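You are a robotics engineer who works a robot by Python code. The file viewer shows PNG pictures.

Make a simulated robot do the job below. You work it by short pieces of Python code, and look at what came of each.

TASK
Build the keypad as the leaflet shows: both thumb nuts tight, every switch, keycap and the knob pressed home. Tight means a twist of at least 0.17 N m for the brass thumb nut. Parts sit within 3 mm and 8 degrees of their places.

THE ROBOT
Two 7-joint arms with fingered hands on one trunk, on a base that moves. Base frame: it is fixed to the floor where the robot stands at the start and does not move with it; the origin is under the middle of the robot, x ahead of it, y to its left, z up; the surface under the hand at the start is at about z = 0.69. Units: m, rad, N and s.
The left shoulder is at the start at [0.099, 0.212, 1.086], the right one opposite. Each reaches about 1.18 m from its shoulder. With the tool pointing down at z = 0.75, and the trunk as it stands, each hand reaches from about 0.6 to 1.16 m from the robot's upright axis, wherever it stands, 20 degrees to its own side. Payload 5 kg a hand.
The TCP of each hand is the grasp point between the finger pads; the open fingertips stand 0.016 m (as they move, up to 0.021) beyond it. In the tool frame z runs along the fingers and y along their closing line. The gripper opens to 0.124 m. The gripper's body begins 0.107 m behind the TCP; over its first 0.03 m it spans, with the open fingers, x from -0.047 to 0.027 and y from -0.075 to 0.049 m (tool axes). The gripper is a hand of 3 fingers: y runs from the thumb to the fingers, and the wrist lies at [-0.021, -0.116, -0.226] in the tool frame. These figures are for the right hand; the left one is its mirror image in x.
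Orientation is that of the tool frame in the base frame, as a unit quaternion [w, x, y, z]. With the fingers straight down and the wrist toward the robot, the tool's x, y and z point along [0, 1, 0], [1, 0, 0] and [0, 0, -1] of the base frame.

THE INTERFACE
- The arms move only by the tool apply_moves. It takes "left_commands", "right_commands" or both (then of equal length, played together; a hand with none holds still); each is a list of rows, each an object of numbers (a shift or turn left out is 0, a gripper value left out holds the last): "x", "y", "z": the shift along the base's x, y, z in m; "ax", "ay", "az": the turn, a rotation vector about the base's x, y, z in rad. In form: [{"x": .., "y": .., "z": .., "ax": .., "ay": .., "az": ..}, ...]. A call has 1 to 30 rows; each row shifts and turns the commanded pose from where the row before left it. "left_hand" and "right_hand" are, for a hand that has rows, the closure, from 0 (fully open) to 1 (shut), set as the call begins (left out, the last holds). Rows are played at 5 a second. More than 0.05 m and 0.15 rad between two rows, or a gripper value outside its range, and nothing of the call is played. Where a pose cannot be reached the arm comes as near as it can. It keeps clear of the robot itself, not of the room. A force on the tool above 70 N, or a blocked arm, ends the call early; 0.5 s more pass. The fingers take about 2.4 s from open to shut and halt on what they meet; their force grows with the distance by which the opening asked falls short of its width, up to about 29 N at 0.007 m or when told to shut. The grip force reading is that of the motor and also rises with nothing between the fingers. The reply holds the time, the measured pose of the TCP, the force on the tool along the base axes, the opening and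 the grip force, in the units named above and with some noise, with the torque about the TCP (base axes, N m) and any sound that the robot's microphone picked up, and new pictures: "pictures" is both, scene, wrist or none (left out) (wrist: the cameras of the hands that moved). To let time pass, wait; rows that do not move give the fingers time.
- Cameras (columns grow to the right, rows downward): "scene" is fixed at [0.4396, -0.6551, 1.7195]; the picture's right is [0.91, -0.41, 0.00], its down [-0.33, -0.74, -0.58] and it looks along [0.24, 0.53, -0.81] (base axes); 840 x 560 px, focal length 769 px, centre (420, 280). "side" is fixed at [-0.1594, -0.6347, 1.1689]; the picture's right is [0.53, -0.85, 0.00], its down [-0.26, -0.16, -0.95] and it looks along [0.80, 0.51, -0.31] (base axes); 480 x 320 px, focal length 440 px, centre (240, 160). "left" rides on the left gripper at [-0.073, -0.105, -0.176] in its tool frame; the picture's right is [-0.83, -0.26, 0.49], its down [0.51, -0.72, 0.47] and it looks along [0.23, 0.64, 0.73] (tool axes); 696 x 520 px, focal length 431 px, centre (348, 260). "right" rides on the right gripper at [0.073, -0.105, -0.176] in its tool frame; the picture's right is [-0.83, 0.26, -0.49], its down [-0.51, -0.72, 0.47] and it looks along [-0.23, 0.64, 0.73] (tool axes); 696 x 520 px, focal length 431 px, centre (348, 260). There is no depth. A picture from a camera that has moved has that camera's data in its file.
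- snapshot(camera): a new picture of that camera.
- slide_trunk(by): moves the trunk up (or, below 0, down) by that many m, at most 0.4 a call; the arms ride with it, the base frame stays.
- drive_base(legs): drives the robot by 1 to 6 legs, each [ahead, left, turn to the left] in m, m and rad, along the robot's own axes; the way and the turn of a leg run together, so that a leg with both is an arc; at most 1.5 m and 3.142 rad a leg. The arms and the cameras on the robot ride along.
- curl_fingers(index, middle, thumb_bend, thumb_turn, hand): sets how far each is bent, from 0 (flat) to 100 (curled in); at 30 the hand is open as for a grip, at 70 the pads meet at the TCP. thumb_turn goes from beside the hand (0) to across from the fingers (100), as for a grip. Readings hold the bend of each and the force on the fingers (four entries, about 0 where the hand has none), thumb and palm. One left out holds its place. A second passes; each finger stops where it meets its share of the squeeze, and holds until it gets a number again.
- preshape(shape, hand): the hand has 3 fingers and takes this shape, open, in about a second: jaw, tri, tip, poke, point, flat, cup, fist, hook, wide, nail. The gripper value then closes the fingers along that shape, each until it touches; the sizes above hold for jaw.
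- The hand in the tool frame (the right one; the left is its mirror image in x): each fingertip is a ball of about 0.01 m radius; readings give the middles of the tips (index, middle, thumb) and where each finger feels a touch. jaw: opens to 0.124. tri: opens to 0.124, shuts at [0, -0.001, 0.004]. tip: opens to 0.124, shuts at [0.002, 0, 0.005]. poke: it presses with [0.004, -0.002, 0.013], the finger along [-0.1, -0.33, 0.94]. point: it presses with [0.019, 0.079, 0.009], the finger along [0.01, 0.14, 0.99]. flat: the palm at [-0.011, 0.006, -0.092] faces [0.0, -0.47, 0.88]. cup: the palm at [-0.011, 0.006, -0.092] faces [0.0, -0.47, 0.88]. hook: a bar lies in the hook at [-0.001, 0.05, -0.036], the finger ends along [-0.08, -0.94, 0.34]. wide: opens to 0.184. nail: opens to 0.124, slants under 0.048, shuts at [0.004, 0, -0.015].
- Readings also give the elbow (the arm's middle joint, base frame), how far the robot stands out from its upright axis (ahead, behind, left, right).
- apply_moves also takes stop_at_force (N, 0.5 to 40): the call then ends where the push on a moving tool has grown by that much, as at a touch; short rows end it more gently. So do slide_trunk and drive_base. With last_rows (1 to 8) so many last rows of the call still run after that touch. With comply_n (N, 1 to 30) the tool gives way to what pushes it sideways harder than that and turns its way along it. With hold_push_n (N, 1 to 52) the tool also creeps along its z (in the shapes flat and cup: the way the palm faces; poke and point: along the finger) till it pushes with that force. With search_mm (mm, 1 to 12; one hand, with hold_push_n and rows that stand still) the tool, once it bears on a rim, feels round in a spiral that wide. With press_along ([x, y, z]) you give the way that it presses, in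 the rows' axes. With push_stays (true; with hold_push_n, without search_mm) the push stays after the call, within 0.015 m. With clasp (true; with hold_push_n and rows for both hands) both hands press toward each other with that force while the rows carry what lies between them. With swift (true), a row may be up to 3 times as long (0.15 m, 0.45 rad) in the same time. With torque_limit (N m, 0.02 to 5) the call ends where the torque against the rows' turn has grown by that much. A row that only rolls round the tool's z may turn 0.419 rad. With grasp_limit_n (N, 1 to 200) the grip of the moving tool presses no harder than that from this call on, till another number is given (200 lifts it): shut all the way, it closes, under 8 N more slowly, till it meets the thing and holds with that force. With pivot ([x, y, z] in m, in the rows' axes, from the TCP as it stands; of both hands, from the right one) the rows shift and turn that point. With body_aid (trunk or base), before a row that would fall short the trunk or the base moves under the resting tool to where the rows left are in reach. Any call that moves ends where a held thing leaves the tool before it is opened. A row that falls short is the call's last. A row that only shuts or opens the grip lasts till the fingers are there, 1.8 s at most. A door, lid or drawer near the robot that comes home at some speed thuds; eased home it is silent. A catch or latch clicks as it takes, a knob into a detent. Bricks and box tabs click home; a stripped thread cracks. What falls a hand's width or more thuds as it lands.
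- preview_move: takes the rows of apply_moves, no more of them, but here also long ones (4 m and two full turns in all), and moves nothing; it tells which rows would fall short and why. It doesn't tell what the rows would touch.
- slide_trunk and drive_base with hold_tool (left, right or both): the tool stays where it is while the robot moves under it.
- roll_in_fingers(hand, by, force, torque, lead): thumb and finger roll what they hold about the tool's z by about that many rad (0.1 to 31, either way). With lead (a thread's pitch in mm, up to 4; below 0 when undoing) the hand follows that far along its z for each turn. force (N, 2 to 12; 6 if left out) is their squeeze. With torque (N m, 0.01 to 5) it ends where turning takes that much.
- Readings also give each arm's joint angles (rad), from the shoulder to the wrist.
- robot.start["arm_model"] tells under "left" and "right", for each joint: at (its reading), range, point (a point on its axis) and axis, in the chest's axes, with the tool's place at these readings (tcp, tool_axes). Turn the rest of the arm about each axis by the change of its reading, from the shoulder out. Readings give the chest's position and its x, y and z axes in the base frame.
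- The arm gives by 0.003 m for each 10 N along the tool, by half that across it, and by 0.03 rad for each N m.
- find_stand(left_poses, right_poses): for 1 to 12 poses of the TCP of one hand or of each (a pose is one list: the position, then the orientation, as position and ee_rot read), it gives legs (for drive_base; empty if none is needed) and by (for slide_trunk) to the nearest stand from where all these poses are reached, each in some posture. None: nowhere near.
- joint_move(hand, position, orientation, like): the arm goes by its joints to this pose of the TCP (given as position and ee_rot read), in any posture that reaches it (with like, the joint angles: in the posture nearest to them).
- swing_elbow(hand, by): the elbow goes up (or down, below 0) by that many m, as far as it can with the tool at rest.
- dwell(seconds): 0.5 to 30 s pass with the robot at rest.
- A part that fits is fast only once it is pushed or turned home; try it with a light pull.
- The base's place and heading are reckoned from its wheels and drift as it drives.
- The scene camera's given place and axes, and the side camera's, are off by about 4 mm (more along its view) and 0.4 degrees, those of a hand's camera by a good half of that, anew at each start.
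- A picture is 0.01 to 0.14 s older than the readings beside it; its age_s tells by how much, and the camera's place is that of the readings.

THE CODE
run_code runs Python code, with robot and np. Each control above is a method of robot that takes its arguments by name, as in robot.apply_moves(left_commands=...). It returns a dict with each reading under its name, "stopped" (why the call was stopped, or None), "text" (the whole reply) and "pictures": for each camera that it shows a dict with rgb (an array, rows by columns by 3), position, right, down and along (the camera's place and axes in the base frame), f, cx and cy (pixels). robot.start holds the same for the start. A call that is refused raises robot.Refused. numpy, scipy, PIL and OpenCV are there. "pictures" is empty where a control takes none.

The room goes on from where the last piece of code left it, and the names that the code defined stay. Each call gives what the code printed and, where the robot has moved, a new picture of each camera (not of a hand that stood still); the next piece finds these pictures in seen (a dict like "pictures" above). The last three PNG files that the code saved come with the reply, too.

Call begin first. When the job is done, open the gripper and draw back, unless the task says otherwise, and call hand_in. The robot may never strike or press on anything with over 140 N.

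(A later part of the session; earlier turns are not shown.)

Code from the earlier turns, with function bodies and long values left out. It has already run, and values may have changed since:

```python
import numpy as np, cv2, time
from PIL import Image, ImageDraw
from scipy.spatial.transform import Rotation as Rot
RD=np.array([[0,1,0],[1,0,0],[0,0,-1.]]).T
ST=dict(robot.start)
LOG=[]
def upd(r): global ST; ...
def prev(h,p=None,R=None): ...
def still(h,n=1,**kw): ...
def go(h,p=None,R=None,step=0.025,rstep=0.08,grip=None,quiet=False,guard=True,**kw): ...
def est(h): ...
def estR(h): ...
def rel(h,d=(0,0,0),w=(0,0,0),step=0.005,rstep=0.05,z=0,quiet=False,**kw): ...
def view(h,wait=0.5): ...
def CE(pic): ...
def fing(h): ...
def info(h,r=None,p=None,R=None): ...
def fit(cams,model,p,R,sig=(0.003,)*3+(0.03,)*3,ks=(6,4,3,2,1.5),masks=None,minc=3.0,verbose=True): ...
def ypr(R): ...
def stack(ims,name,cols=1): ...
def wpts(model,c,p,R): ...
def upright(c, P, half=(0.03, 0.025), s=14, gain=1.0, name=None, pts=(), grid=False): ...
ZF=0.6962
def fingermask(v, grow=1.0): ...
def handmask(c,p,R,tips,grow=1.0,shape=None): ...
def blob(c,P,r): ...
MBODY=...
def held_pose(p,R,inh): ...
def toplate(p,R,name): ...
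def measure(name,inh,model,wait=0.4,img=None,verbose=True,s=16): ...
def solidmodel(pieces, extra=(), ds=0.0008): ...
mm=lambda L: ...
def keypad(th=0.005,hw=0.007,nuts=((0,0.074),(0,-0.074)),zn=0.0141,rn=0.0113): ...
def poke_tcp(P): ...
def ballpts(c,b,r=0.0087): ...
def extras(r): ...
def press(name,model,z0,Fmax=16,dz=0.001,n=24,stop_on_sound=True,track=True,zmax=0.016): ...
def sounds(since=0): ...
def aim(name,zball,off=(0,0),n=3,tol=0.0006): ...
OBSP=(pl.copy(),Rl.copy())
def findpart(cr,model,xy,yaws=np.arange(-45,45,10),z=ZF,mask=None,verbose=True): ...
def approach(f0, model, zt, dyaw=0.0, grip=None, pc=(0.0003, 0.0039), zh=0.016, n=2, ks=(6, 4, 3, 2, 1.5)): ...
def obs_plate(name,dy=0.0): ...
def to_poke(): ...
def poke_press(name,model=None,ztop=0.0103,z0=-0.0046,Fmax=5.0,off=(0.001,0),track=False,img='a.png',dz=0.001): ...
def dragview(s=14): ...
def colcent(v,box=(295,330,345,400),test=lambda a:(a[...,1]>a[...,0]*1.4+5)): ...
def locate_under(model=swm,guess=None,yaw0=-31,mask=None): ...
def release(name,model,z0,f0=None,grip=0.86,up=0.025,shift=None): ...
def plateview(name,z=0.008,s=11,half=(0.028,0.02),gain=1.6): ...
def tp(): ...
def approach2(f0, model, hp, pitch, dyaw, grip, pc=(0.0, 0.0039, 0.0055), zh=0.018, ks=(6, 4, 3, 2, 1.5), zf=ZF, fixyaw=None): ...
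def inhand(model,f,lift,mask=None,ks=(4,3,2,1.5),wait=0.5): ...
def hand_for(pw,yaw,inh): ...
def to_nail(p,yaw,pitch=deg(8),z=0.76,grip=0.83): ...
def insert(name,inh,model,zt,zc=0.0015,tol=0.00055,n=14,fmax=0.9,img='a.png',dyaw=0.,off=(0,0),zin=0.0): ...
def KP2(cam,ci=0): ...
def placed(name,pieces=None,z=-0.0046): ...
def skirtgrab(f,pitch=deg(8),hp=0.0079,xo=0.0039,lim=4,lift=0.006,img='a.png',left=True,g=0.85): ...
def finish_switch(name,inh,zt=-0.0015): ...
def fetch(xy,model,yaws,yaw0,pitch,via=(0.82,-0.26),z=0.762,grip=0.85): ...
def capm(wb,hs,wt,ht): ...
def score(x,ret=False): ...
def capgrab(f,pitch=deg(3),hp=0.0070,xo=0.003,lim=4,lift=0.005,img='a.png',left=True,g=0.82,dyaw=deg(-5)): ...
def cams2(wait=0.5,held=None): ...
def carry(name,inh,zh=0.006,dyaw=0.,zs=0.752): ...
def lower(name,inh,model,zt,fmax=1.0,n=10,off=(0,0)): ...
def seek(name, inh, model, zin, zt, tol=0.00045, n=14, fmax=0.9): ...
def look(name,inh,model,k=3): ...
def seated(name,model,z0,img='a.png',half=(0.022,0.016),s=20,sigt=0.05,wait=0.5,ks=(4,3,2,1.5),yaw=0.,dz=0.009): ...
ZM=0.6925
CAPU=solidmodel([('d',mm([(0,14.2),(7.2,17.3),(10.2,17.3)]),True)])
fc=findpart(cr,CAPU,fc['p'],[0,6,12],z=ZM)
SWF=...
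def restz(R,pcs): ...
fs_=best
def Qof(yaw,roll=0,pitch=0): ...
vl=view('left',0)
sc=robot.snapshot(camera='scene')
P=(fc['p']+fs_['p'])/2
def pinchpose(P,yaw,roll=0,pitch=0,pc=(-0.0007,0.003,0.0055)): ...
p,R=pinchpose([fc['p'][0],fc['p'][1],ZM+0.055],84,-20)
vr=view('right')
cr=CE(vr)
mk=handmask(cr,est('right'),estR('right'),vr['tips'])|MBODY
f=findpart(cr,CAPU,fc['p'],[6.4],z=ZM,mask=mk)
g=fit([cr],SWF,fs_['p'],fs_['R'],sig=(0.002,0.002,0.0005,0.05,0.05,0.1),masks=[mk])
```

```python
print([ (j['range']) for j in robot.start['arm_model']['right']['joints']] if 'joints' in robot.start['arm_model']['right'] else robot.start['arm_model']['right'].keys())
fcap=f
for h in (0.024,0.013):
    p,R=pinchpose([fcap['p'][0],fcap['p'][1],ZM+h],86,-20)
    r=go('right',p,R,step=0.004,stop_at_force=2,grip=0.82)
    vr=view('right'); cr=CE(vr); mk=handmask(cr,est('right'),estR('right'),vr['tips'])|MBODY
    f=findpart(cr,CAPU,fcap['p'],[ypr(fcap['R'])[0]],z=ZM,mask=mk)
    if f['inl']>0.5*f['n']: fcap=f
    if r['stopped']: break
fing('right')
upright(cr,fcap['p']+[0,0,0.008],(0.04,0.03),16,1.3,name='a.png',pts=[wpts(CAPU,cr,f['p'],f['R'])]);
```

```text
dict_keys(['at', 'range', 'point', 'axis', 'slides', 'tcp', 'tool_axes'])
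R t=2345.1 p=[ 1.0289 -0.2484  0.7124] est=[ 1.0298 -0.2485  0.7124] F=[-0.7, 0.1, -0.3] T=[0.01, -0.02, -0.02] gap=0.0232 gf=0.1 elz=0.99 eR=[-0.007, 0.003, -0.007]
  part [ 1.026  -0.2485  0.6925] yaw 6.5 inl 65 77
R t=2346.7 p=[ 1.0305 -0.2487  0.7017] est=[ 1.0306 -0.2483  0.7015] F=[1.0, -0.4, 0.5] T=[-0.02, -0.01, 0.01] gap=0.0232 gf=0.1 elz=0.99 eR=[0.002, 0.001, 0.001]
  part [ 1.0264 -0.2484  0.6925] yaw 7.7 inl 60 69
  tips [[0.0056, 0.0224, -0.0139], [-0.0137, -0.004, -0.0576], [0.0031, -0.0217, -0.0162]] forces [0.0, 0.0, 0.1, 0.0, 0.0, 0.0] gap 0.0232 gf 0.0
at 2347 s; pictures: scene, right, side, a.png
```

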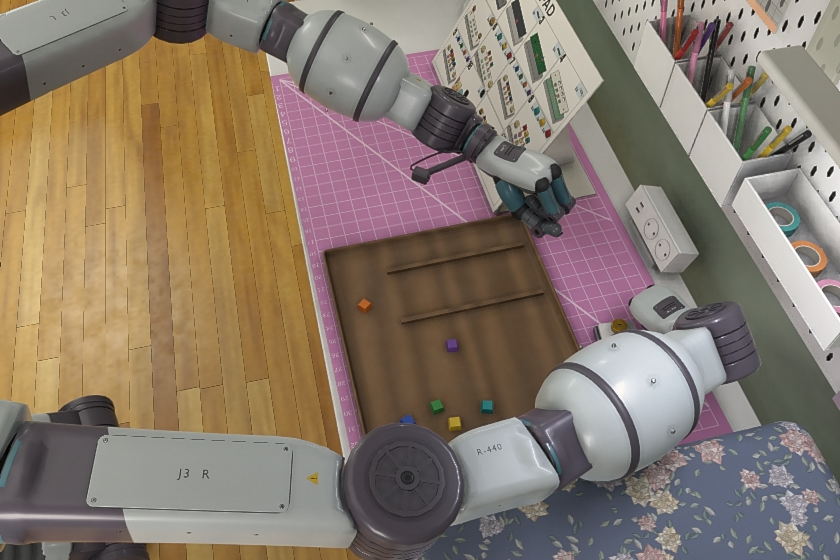

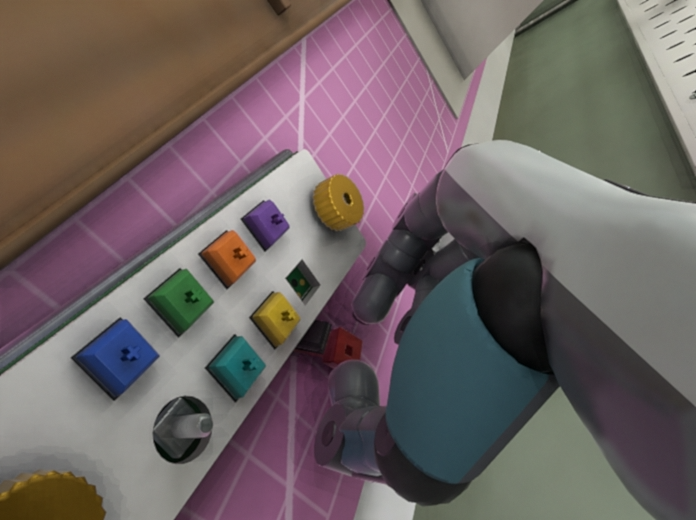

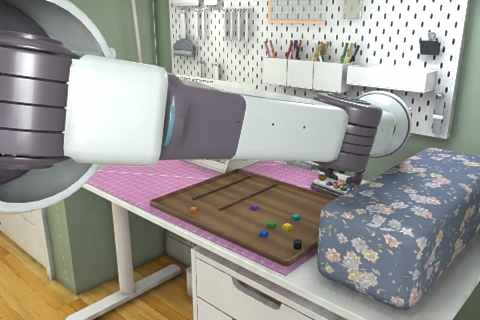

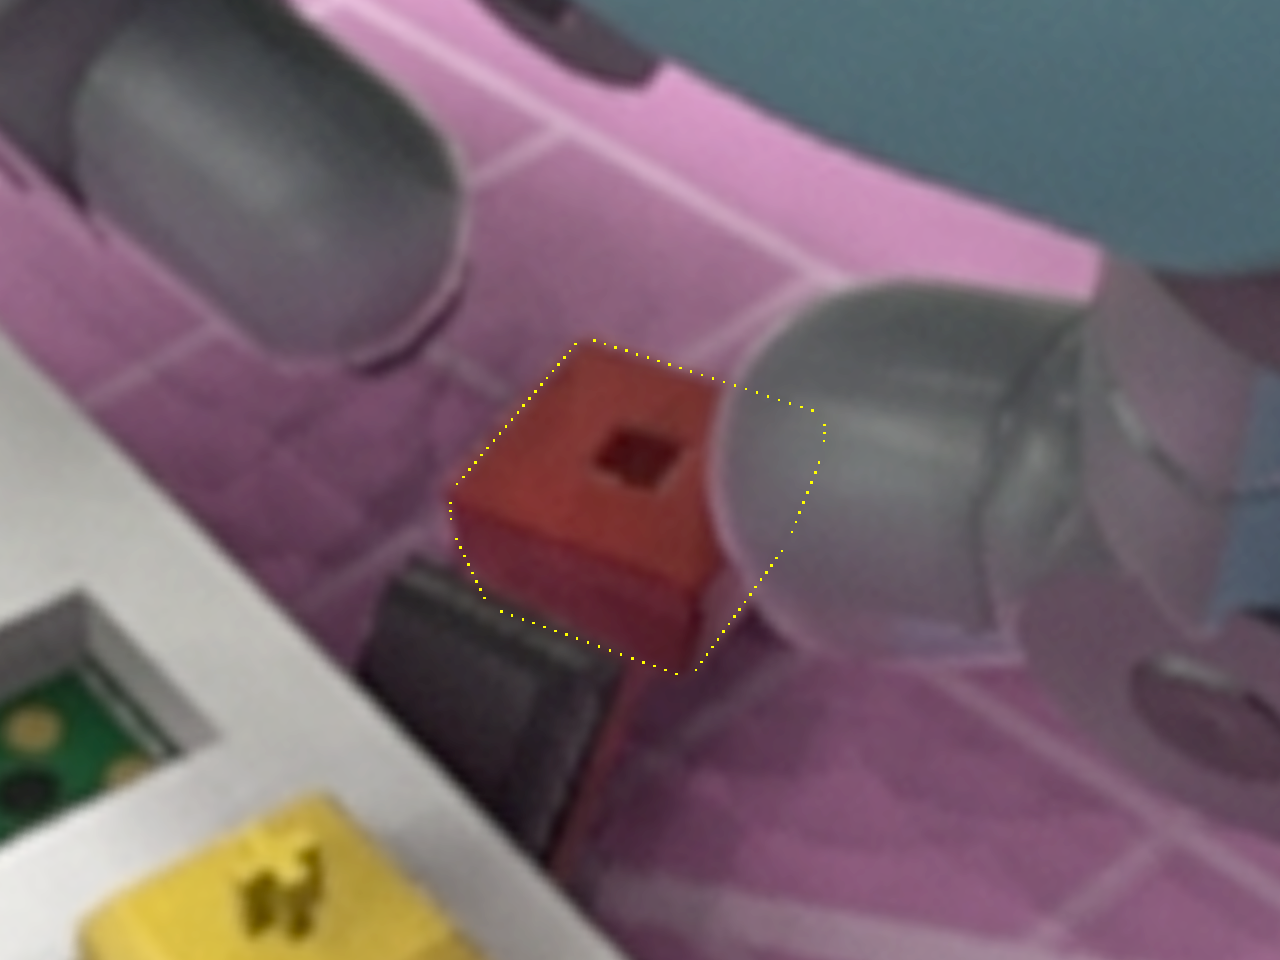

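```python
p,R=pinchpose([fcap['p'][0],fcap['p'][1],ZM+0.006],86,-20,pc=(-0.0007,0.0025,0.0055))
r=go('right',p,R,step=0.002,stop_at_force=1.5); fing('right')
P=fcap['p']+[0,0,0.007]
still('right',3,grip=0.86); vr=view('right'); i1=upright(CE(vr),P,(0.03,0.022),15,1.5)['im']; p0=est('right')
r=still('right',8,grip=1.0,grasp_limit_n=4); info('right',r); fing('right')
vr=view('right'); i2=upright(CE(vr),P,(0.03,0.022),15,1.5)['im']
ims=[i1,i2]
if min(ST['right_finger forces'][0],ST['right_finger forces'][4])>1.5:
    rel('right',(0,0,0.008),step=0.002,quiet=True); fing('right')
    vr=view('right'); cr=CE(vr); mk=handmask(cr,est('right'),estR('right'),vr['tips'])|MBODY
    g=fit([cr],CAPU,fcap['p']+est('right')-p0,fcap['R'],sig=(0.002,0.002,0.0007,0.15,0.15,0.15),masks=[mk])
    ims.append(upright(cr,P+[0,0,0.008],(0.03,0.022),15,1.5)['im']); ims.append(upright(cr,P+[0,0,0.008],(0.03,0.022),15,1.5,pts=[wpts(CAPU,cr,g['p'],g['R'])])['im'])
stack(ims,'a.png',2)
```

```text
elbow -> [0.5495, -0.3878, 1.0586]
R t=2350.2 p=[ 1.0309 -0.2475  0.6954] est=[ 1.0307 -0.2478  0.6945] F=[0.3, -0.1, -0.2] T=[-0.02, -0.01, -0.02] gap=0.0232 gf=0.1 elz=1.04 eR=[0.002, 0.001, 0.001]
  tips [[0.0056, 0.0224, -0.0139], [-0.0137, -0.004, -0.0576], [0.0031, -0.0217, -0.0162]] forces [0.0, 0.0, 0.1, 0.0, 0.0, 0.1] gap 0.0232 gf 0.1
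R t=2354.4 p=[ 1.0308 -0.2474  0.6953] est=[ 1.0307 -0.2478  0.6945] F=[0.3, -0.1, 0.2] T=[0.0, 0.02, 0.05] gap=0.0123 gf=3.8 elz=1.05 |left_mean force: [-0.03, 0.04, 0.13] |right_mean force: [0.04, -0.05, 0.7] |right_touch: [[0.0025, 0.0073, -0.009], None, [0.006, -0.0102, -0.0123]]
  tips [[0.0057, 0.0167, -0.0139], [-0.0132, -0.0042, -0.0658], [0.0028, -0.0171, -0.0168]] forces [3.5, 0.1, 0.0, 0.1, 3.5, 0.0] gap 0.0123 gf 3.8
  tips [[0.0057, 0.0167, -0.0139], [-0.0132, -0.0042, -0.0658], [0.0028, -0.0171, -0.0168]] forces [3.0, 0.0, 0.0, 0.0, 3.0, 0.0] gap 0.0122 gf 3.9
  fit p [ 1.0242 -0.2477  0.7003] ypr [ 3.23 -4.67  6.27] dx [ -2.2   0.9  -0.  116.7 -70.7 -73.8] inl 52/55 med 0.21 sd [ 0.65  0.53  0.6  39.3  47.1  28.32]
at 2357 s; pictures: scene, right, side, a.png
```

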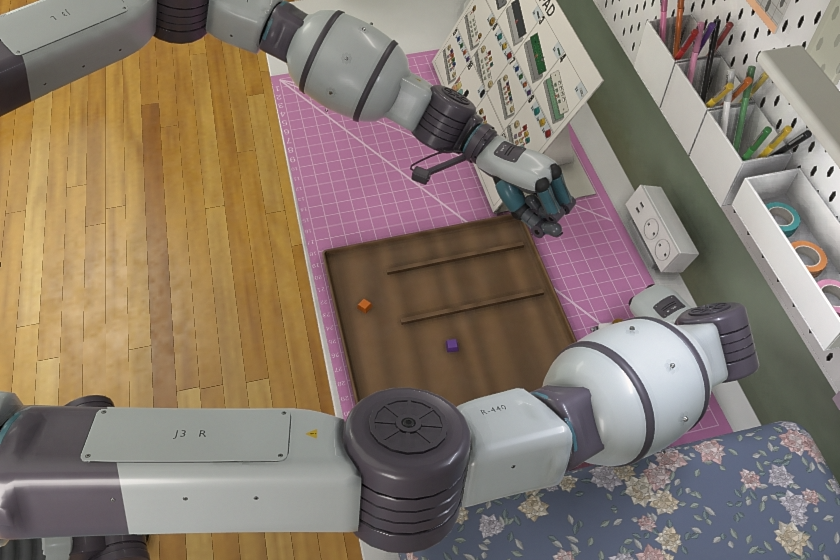

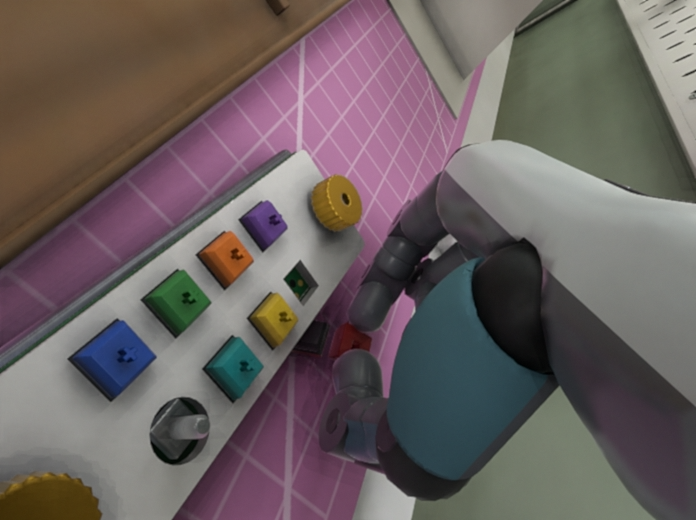

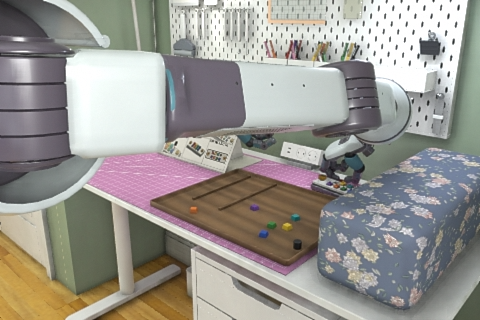

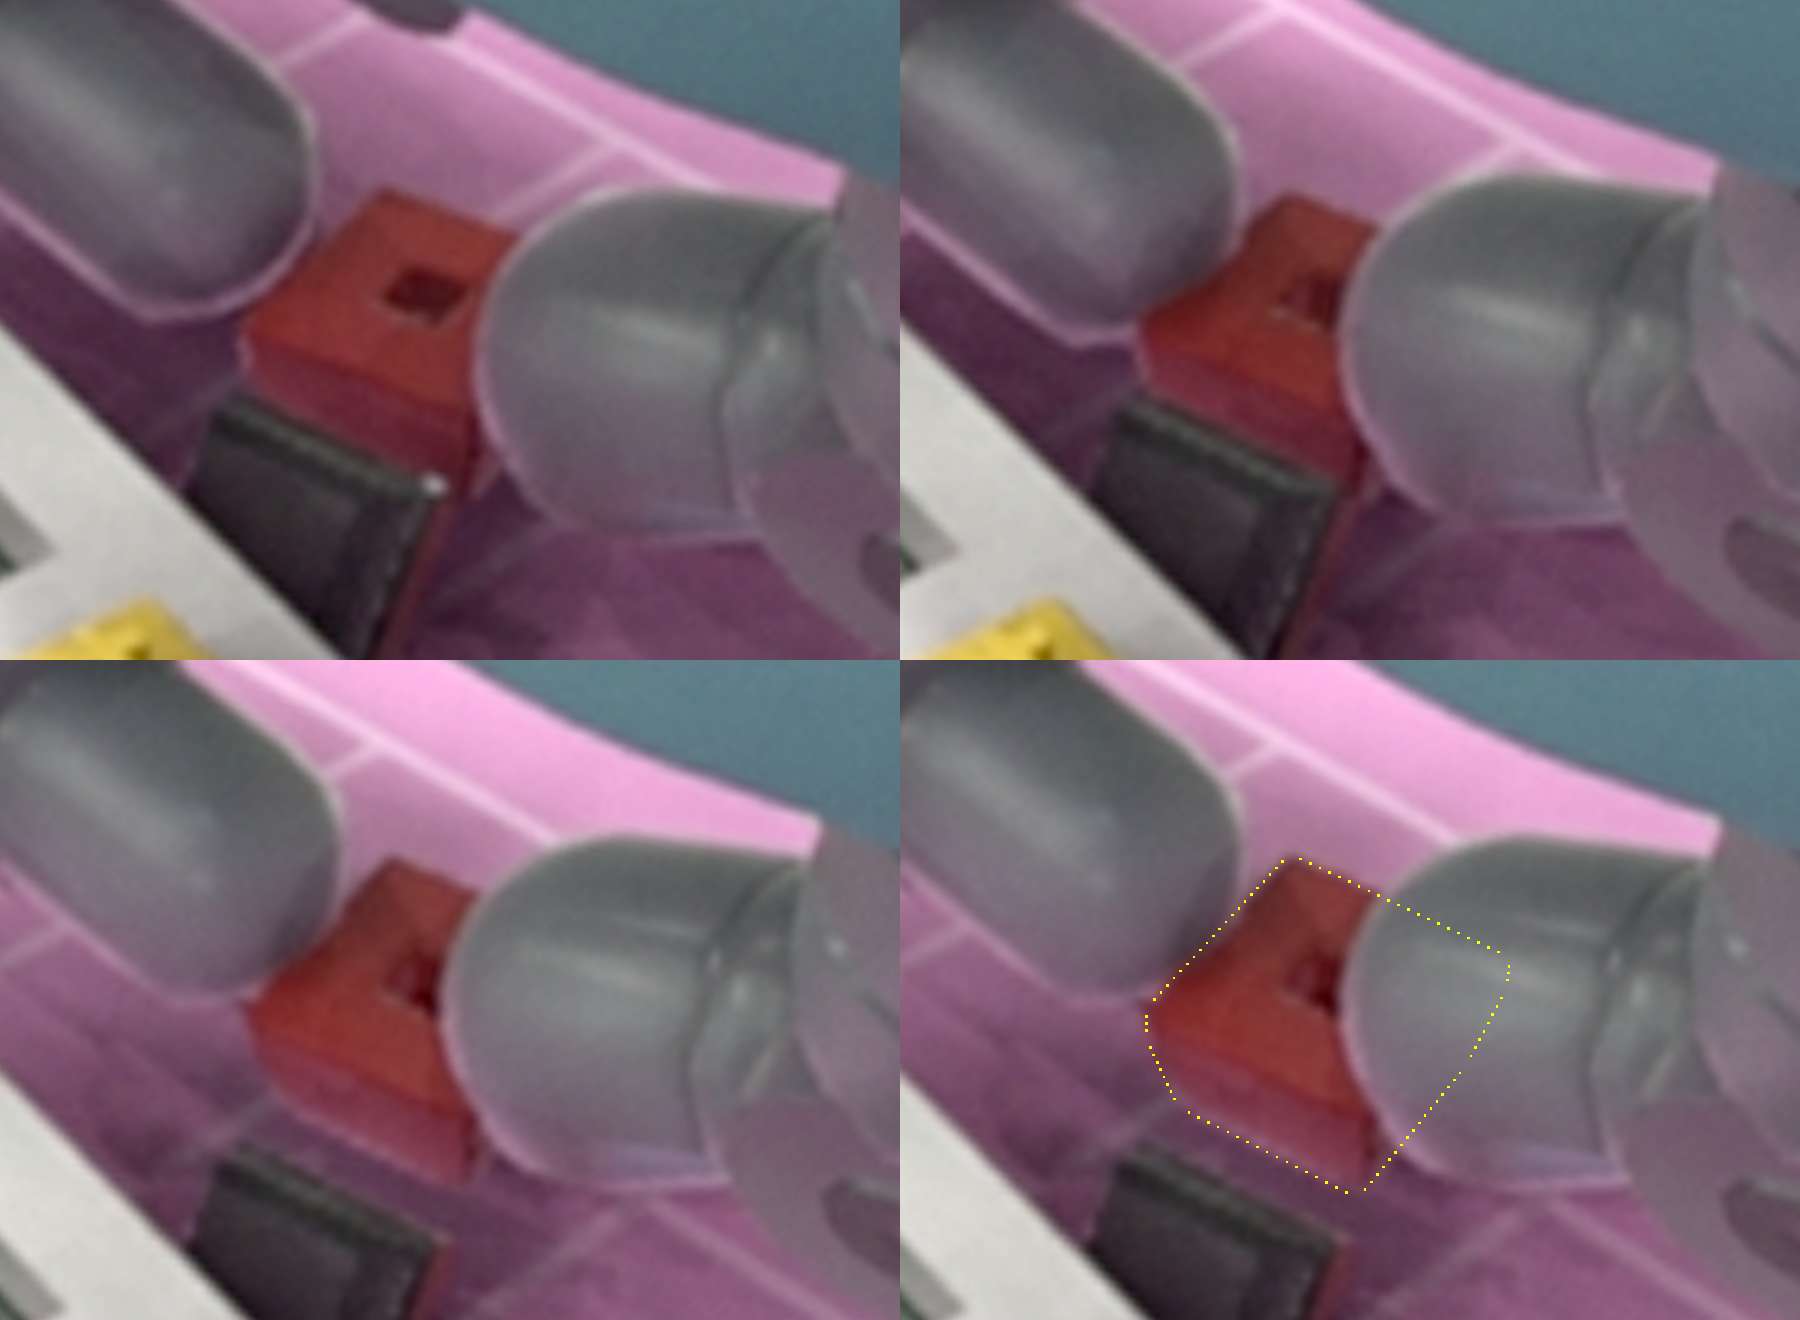

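```python
def bp(c,u,v,z):
    d=np.array(c['along'])+np.array(c['right'])*(u-c['cx'])/c['f']+np.array(c['down'])*(v-c['cy'])/c['f']; o=np.array(c['position']); return o+d*(z-o[2])/d[2]
S=seen['scene']
print([np.round(bp(S,u,v,0.703),3) for u,v in ((402,321),(545,293),(388,272),(523,245),(524,215),(622,445))])
Qh=estR('right')@RD.T; inC=dict(p=Qh.T@(g['p']-est('right')),R=Qh.T@g['R']); print(inC['p'],ypr(inC['R']))
go('right',est('right')+[0,0,0.05],estR('right'),step=0.007,quiet=True); fing('right')
go('right',[0.94,-0.25,0.775],estR('right'),step=0.015,quiet=True); fing('right')
go('left',[0.80,0.17,0.86],OBSP[1],step=0.03)
go('right',[0.87,-0.22,0.77],Qof(20,0)@RD,step=0.015,rstep=0.08); fing('right')
for ro in (50,-40):
    p,R=pinchpose([0.82,-0.175,ZF+0.012],-25,ro); prev('right',p,R)
```

```text
[array([ 0.681, -0.052,  0.703]), array([ 0.912, -0.097,  0.703]), array([0.698, 0.045, 0.703]), array([0.927, 0.003, 0.703]), array([0.96 , 0.061, 0.703]), array([ 0.881, -0.369,  0.703])]
[-0.0001  0.0069  0.0004] [-82.5622  15.1505   8.7583]
  tips [[0.0057, 0.0167, -0.0139], [-0.0132, -0.0042, -0.0658], [0.0028, -0.0171, -0.0168]] forces [2.9, 0.0, 0.0, 0.0, 3.1, 0.0] gap 0.0121 gf 4.0
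  tips [[0.0059, 0.0155, -0.0153], [-0.0135, -0.0038, -0.0642], [0.0034, -0.018, -0.0163]] forces [2.3, 0.1, 0.0, 0.1, 2.4, 0.0] gap 0.0114 gf 3.3
L t=2363.0 p=[0.7994 0.1704 0.8595] est=[0.7995 0.1703 0.8596] F=[-0.2, -0.3, 0.3] T=[-0.06, -0.03, 0.01] gap=0.0000 gf=0.1 elz=1.10 eR=[-0.003, -0.005, -0.001] |right_touch: [[0.0024, 0.0081, -0.0086], None, [-0.0027, -0.0098, -0.0058]]
R t=2367.3 p=[ 0.8695 -0.2196  0.769 ] est=[ 0.87   -0.22    0.7695] F=[-0.5, -0.2, 0.0] T=[0.02, -0.01, 0.02] gap=0.0114 gf=3.1 elz=1.15 eR=[0.003, 0.0, -0.001] |right_touch: [[0.0012, 0.0091, -0.0059], None, [-0.0014, -0.0091, -0.006]]
  tips [[0.0054, 0.0162, -0.0141], [-0.0128, -0.0041, -0.0634], [0.003, -0.017, -0.0168]] forces [2.6, 0.0, 0.1, 0.1, 2.5, 0.0] gap 0.0114 gf 3.1
every row is in reach
right fingertips at the last pose, as now bent (base frame): [[0.831, -0.185, 0.715], [0.792, -0.222, 0.733], [0.8, -0.175, 0.715]]
every row is in reach
right fingertips at the last pose, as now bent (base frame): [[0.837, -0.175, 0.713], [0.827, -0.15, 0.763], [0.807, -0.161, 0.716]]
at 2367 s; pictures: scene, right, left, side
```

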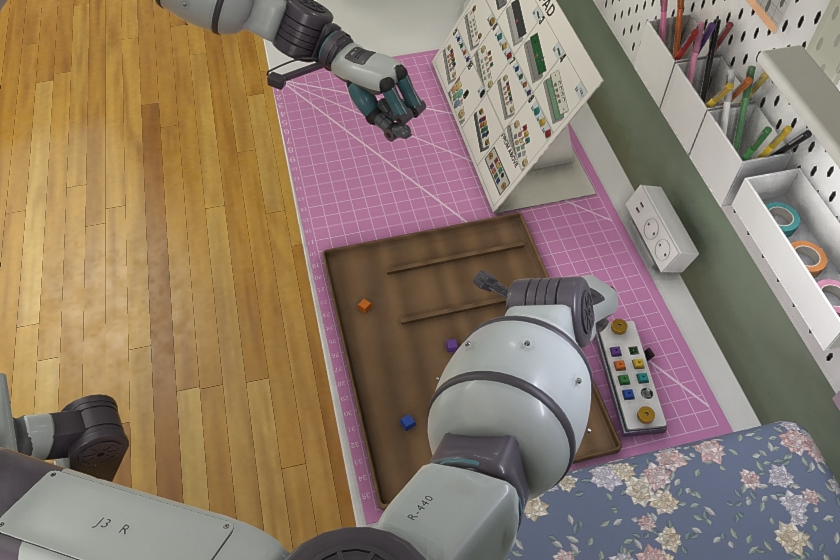

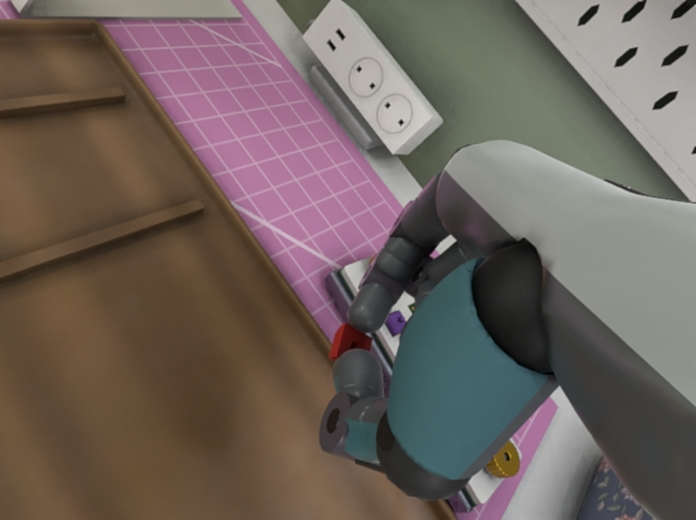

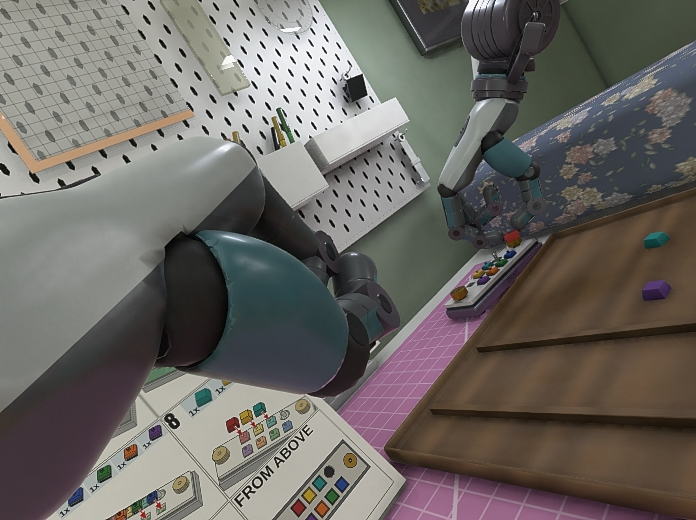

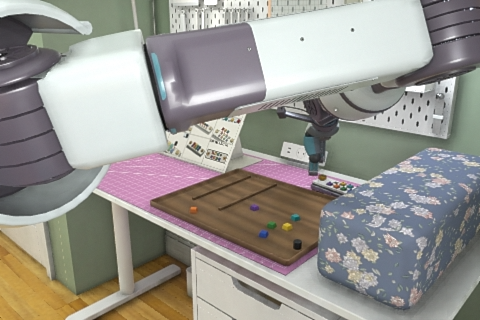

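```python
def refit(model,inX,sig=(0.0015,0.0015,0.0015,0.2,0.2,0.2),img=None,wait=0.5,tries=((0,0,0),)):
    vr=view('right',wait); cr=CE(vr); p,R=est('right'),estR('right'); Q=R@RD.T; mk=handmask(cr,p,R,vr['tips'])|MBODY; best=None
    for w in tries:
        dR=Rot.from_rotvec(Q@np.array(w,float)).as_matrix(); c=p+Q@np.array([0,0.003,0.0055]); p0=c+dR@(p+Q@inX['p']-c)
        g=fit([cr],model,p0,dR@Q@inX['R'],sig=sig,masks=[mk],verbose=False)
        if best is None or g['inl']>best['inl']: best=g
    g=best; out=dict(p=Q.T@(g['p']-p),R=Q.T@g['R'],g=g,cr=cr)
    print('  in hand',np.round(out['p']*1000,1),np.round(ypr(out['R']),1),'axis',np.round(g['R'][:,2],2),'inl',g['inl'],g['n'])
    c=p+Q@np.array([0,0.003,0.0055])
    out['ims']=[upright(cr,c,(0.03,0.022),15,1.5)['im'],upright(cr,c,(0.03,0.022),15,1.5,pts=[wpts(model,cr,g['p'],g['R'])])['im']]
    if img: stack(out['ims'],img,2)
    return out
from scipy.spatial.transform import Rotation as Rot
PX=np.array([0.83,-0.165])
p,R=pinchpose([*PX,ZF+0.04],-25,0); go('right',p,R,step=0.015,rstep=0.08,quiet=True); fing('right')
a=refit(CAPU,inC,tries=((0,0,0),(0.25,0,0),(-0.25,0,0)))
p,R=pinchpose([*PX,ZF+0.028],-25,48); go('right',p,R,step=0.01,rstep=0.07,stop_at_force=2.5); fing('right')
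b=refit(CAPU,a,tries=((0,0,0),(0.25,0,0),(-0.25,0,0)))
vl=view('left',0); i3=upright(CE(vl),[*PX,ZF+0.03],(0.09,0.066),5,1.5)['im']
stack(a['ims']+b['ims']+[i3],'a.png',2)
```

```text
tips [[0.0054, 0.0162, -0.0141], [-0.0128, -0.0041, -0.0634], [0.003, -0.017, -0.0168]] forces [2.4, 0.0, 0.1, 0.0, 2.6, 0.1] gap 0.0114 gf 2.7
  in hand [-0.1  5.7 -0.6] [-83.9  10.1   6.7] axis [-0.16 -0.13  0.98] inl 54 57
R t=2376.0 p=[ 0.8379 -0.1576  0.7467] est=[ 0.8379 -0.1576  0.7467] F=[0.6, 0.6, 0.4] T=[-0.01, -0.01, -0.02] gap=0.0114 gf=3.2 elz=1.03 eR=[-0.016, -0.007, 0.001] STOPPED: stopped in row 5 (right hand): the arm was blocked (forearm on something outside); the commanded pose is now the measured one |right_touch: [[0.0013, 0.0078, -0.0073], None, [-0.0018, -0.0089, -0.0061]] |the right forearm leant on something, up to 72 N:  |hardest press of base, trunk or arm so far: 71 N |stops so far: 1 |stopped in row 5 (right hand): the arm was blocked (forearm on something outside); the commanded pose is now the measured one
  tips [[0.0054, 0.0162, -0.0141], [-0.0128, -0.0041, -0.0634], [0.003, -0.017, -0.0168]] forces [2.5, 0.0, 0.0, 0.1, 2.5, 0.0] gap 0.0114 gf 3.2
  in hand [-0.3  5.2 -1.1] [-85.8   5.3   1.6] axis [-0.36 -0.71  0.6 ] inl 55 59
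at 2376 s; hardest press of base, trunk or arm so far: 71 N; pictures: scene, right, side, a.png
```

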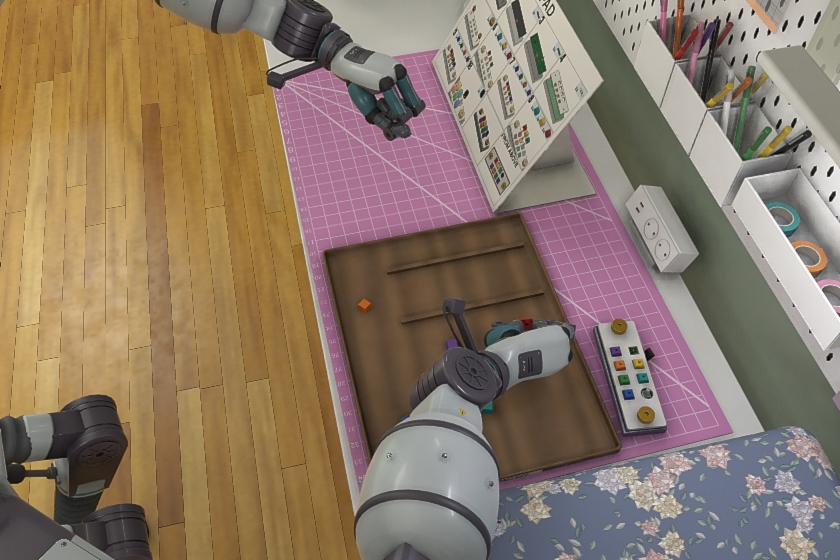

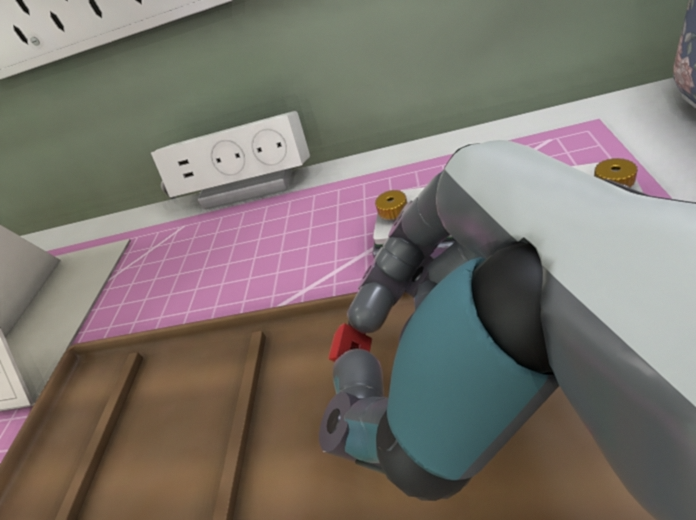

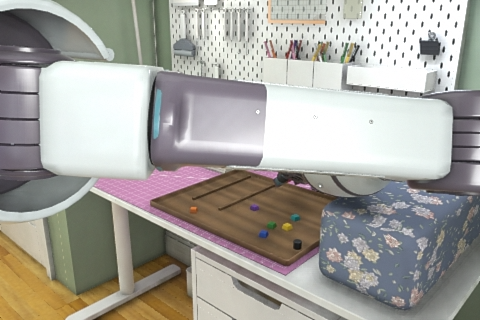

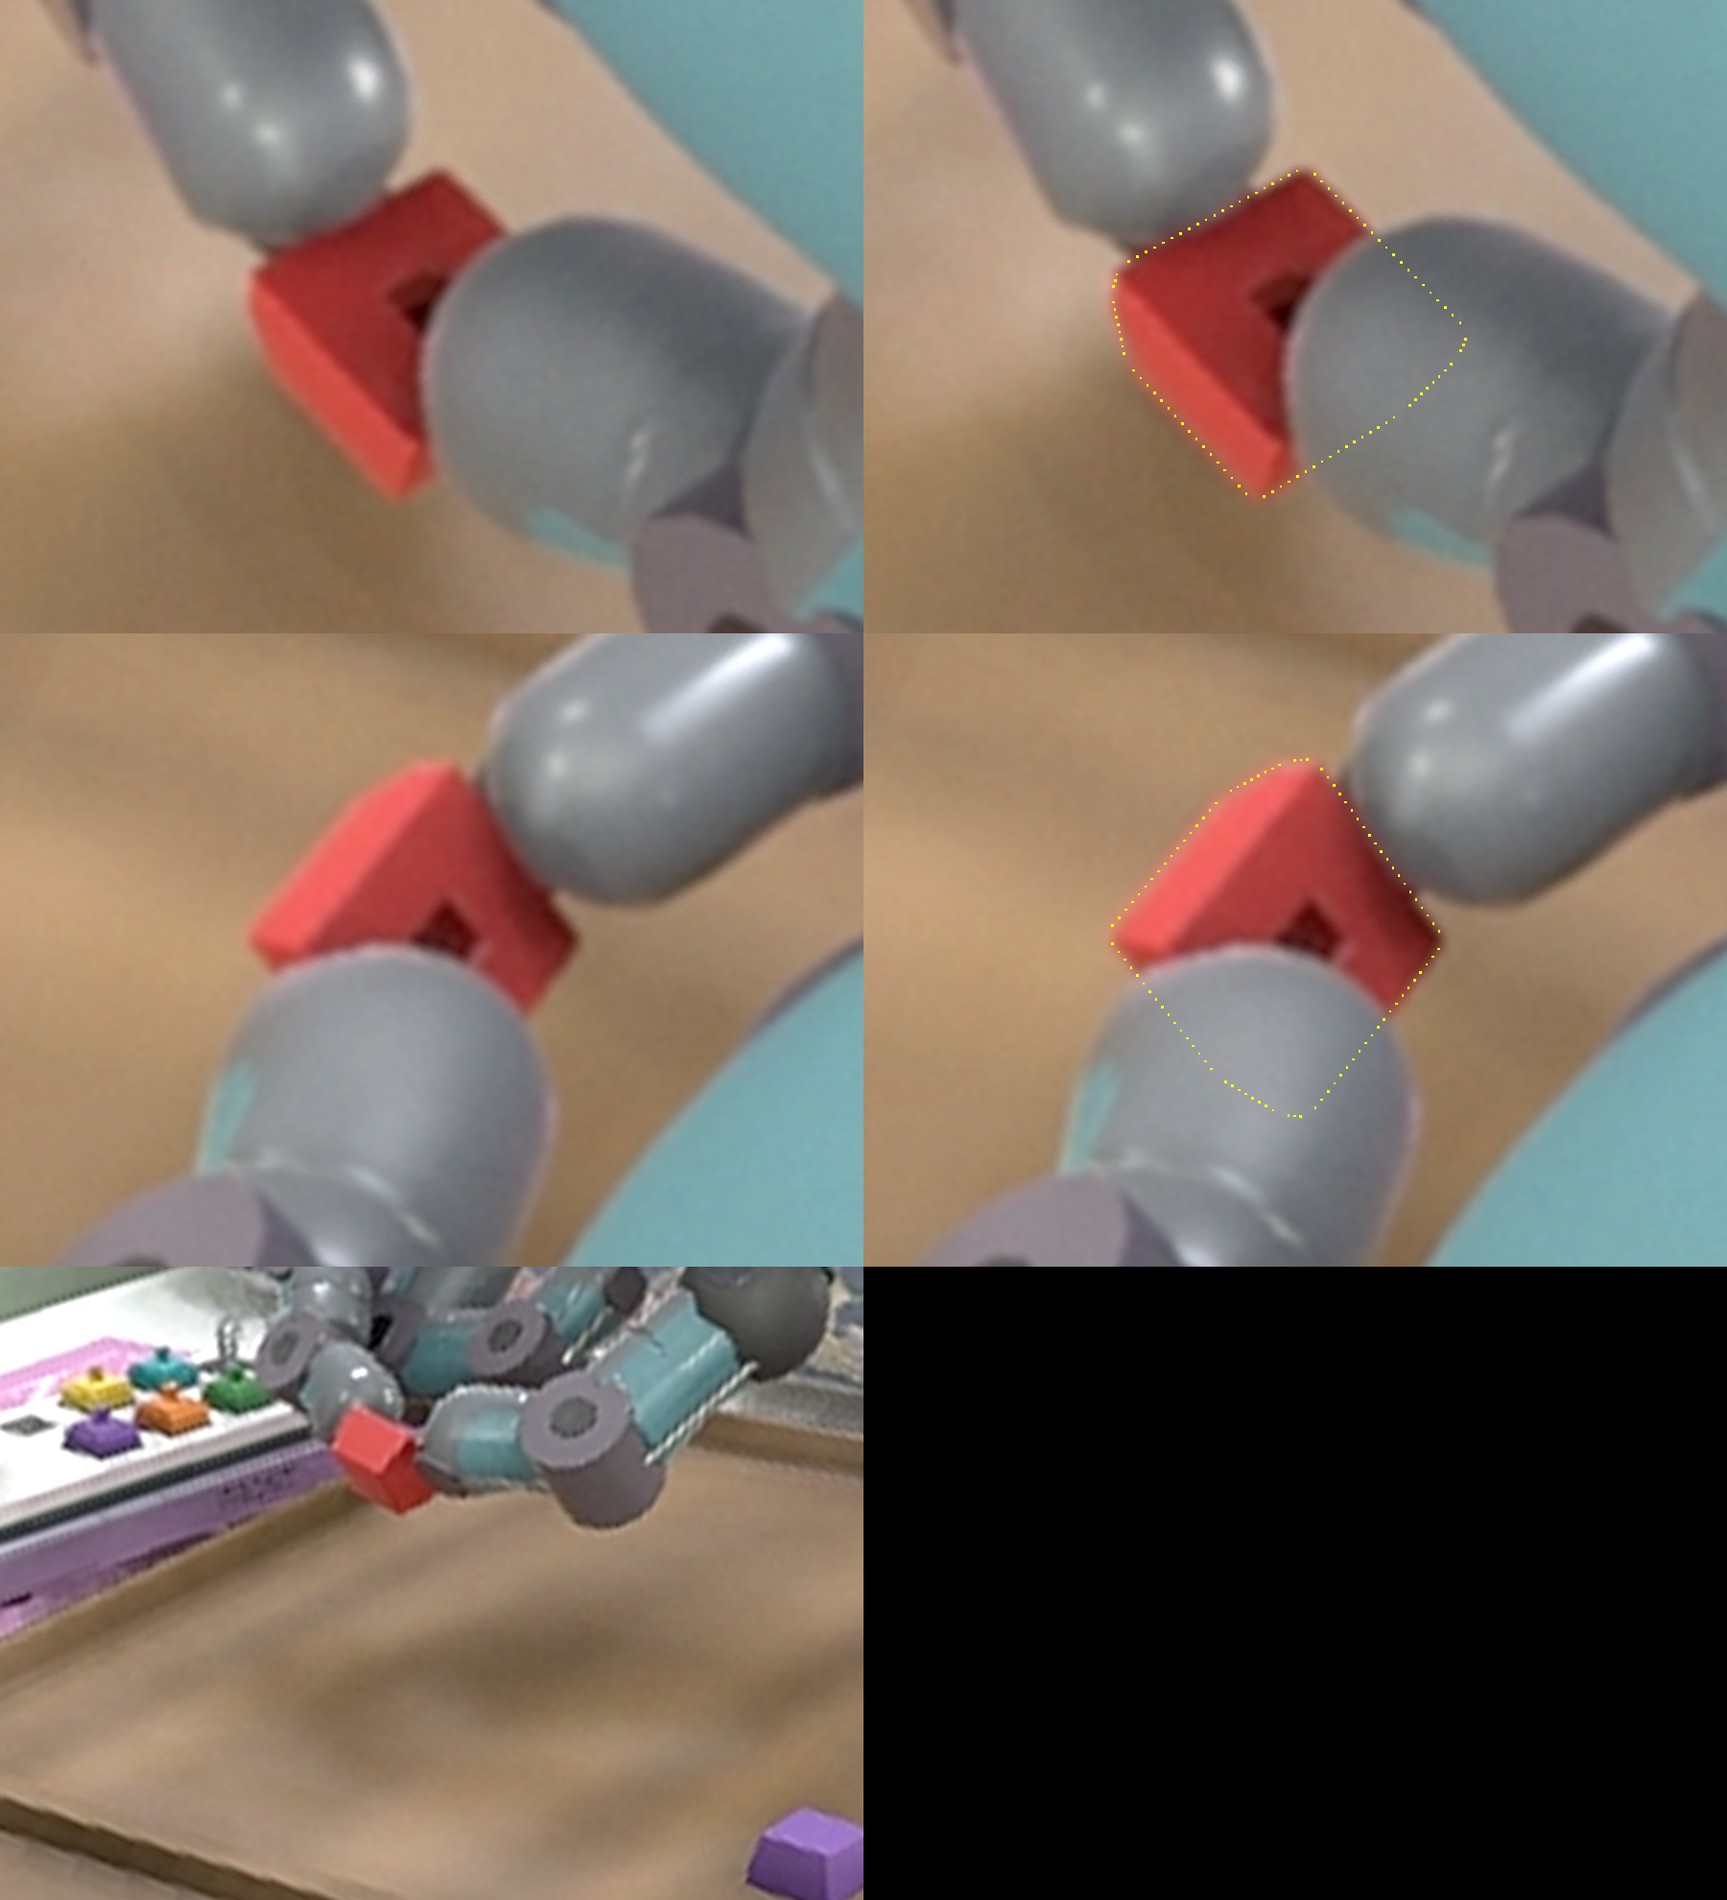

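```python
print(LOG[-3]['text'] if isinstance(LOG[-3],dict) else LOG[-3])
print(ST['right_elbow'],ST['right_joint angles'],ypr(estR('right')@RD.T))
EB=np.array(ST['right_elbow']); WB=est('right')+estR('right')@np.array([-0.021,-0.116,-0.226]); print('wrist',WB)
p,R=pinchpose([*PX,ZF+0.075],-25,25); r=go('right',p,R,step=0.012,rstep=0.08); fing('right'); print(ST['right_elbow'],extras(r))
sc2=robot.snapshot(camera='scene')['pictures']['scene']
A=np.asarray(sc['pictures']['scene']['rgb']); B=np.asarray(sc2['rgb'])
stack([Image.fromarray(x[400:560,340:840]).resize((1750,560),Image.LANCZOS) for x in (A,B)],'a.png',1)
```

```text
time_s: 2373.4
left_position: [0.7999, 0.1695, 0.8584]
left_ee_rot: [0.349, 0.9, 0.244, 0.095]
left_wrist_force: [0.3, -0.5, 0.1]
left_ft_torque: [0.01, 0.03, -0.02]
left_finger_gap: 0.0
left_grasp_force: 0.0
left_shape: fist
left_bend: [100.0, 100.0, 85.0, 84.0]
left_finger forces: [0.0, 0.0, 0.0, 0.1, 0.0, 0.0]
left_fingertips: [[-0.009, -0.0069, -0.0696], [0.0131, -0.0086, -0.0708], [-0.0251, 0.0207, -0.0233]]
left_joint angles: [2.424, 1.07, -2.128, 1.784, 0.49, 0.398, 1.002]
left_elbow: [0.355, 0.6146, 1.1117]
right_position: [0.8294, -0.1658, 0.7224]
right_ee_rot: [-0.132, 0.82, 0.519, 0.203]
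right_wrist_force: [0.0, -0.1, 0.7]
right_ft_torque: [0.0, -0.04, 0.03]
right_finger_gap: 0.0114
right_grasp_force: 2.9
right_shape: nail
right_bend: [73.0, 97.0, 50.0, 100.0]
right_finger forces: [2.5, 0.1, 0.0, 0.1, 2.5, 0.0]
right_fingertips: [[0.0054, 0.0162, -0.0141], [-0.0128, -0.0041, -0.0634], [0.003, -0.017, -0.0168]]
right_touch: [[0.0007, 0.0077, -0.0074], -, [-0.002, -0.0091, -0.0054]]
right_joint angles: [2.271, 0.885, -2.007, 1.902, 0.634, -0.841, 2.107]
right_elbow: [0.4277, -0.5594, 1.0795]
right joints allow a turn about the tool's z of: [1.745, -6.283]
trunk travel left (down, up): [-0.265, 0.298]
robot x, y, heading: [0.0008, -0.0003, 0.001]
stands out: [0.89, 0.299, 0.708, 0.652]
chest position: [0.0856, -0.0016, 1.0872]
chest axes: [[0.8017, 0.0, -0.5978], [0.0, 1.0, 0.0], [0.5978, 0.0, 0.8017]]
[0.3899, -0.5938, 1.0281] [2.08, 0.997, -1.829, 1.915, 0.33, -0.614, 2.375] [-24.929   -0.7566  47.3595]
wrist [ 0.655  -0.2716  0.8828]
R t=2378.7 p=[ 0.83   -0.1638  0.7635] est=[ 0.8302 -0.1645  0.7641] F=[-0.3, -0.4, 0.1] T=[0.03, 0.02, -0.01] gap=0.0107 gf=2.7 elz=1.10 eR=[0.0, -0.001, -0.002] |right_touch: [[-0.0002, 0.0083, -0.0072], None, [-0.0017, -0.0104, -0.0043]] |hardest press of base, trunk or arm so far: 71 N |stops so far: 1
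  tips [[0.0056, 0.0149, -0.0146], [-0.0119, -0.0046, -0.0647], [0.0028, -0.0175, -0.0163]] forces [2.7, 0.1, 0.0, 0.0, 2.6, 0.1] gap 0.0107 gf 2.7
[0.4341, -0.5614, 1.1018] [('hardest press of base, trunk or arm so far', '71 N'), ('stops so far', 1)]
at 2379 s; hardest press of base, trunk or arm so far: 71 N; pictures: scene, right, side, a.png
```

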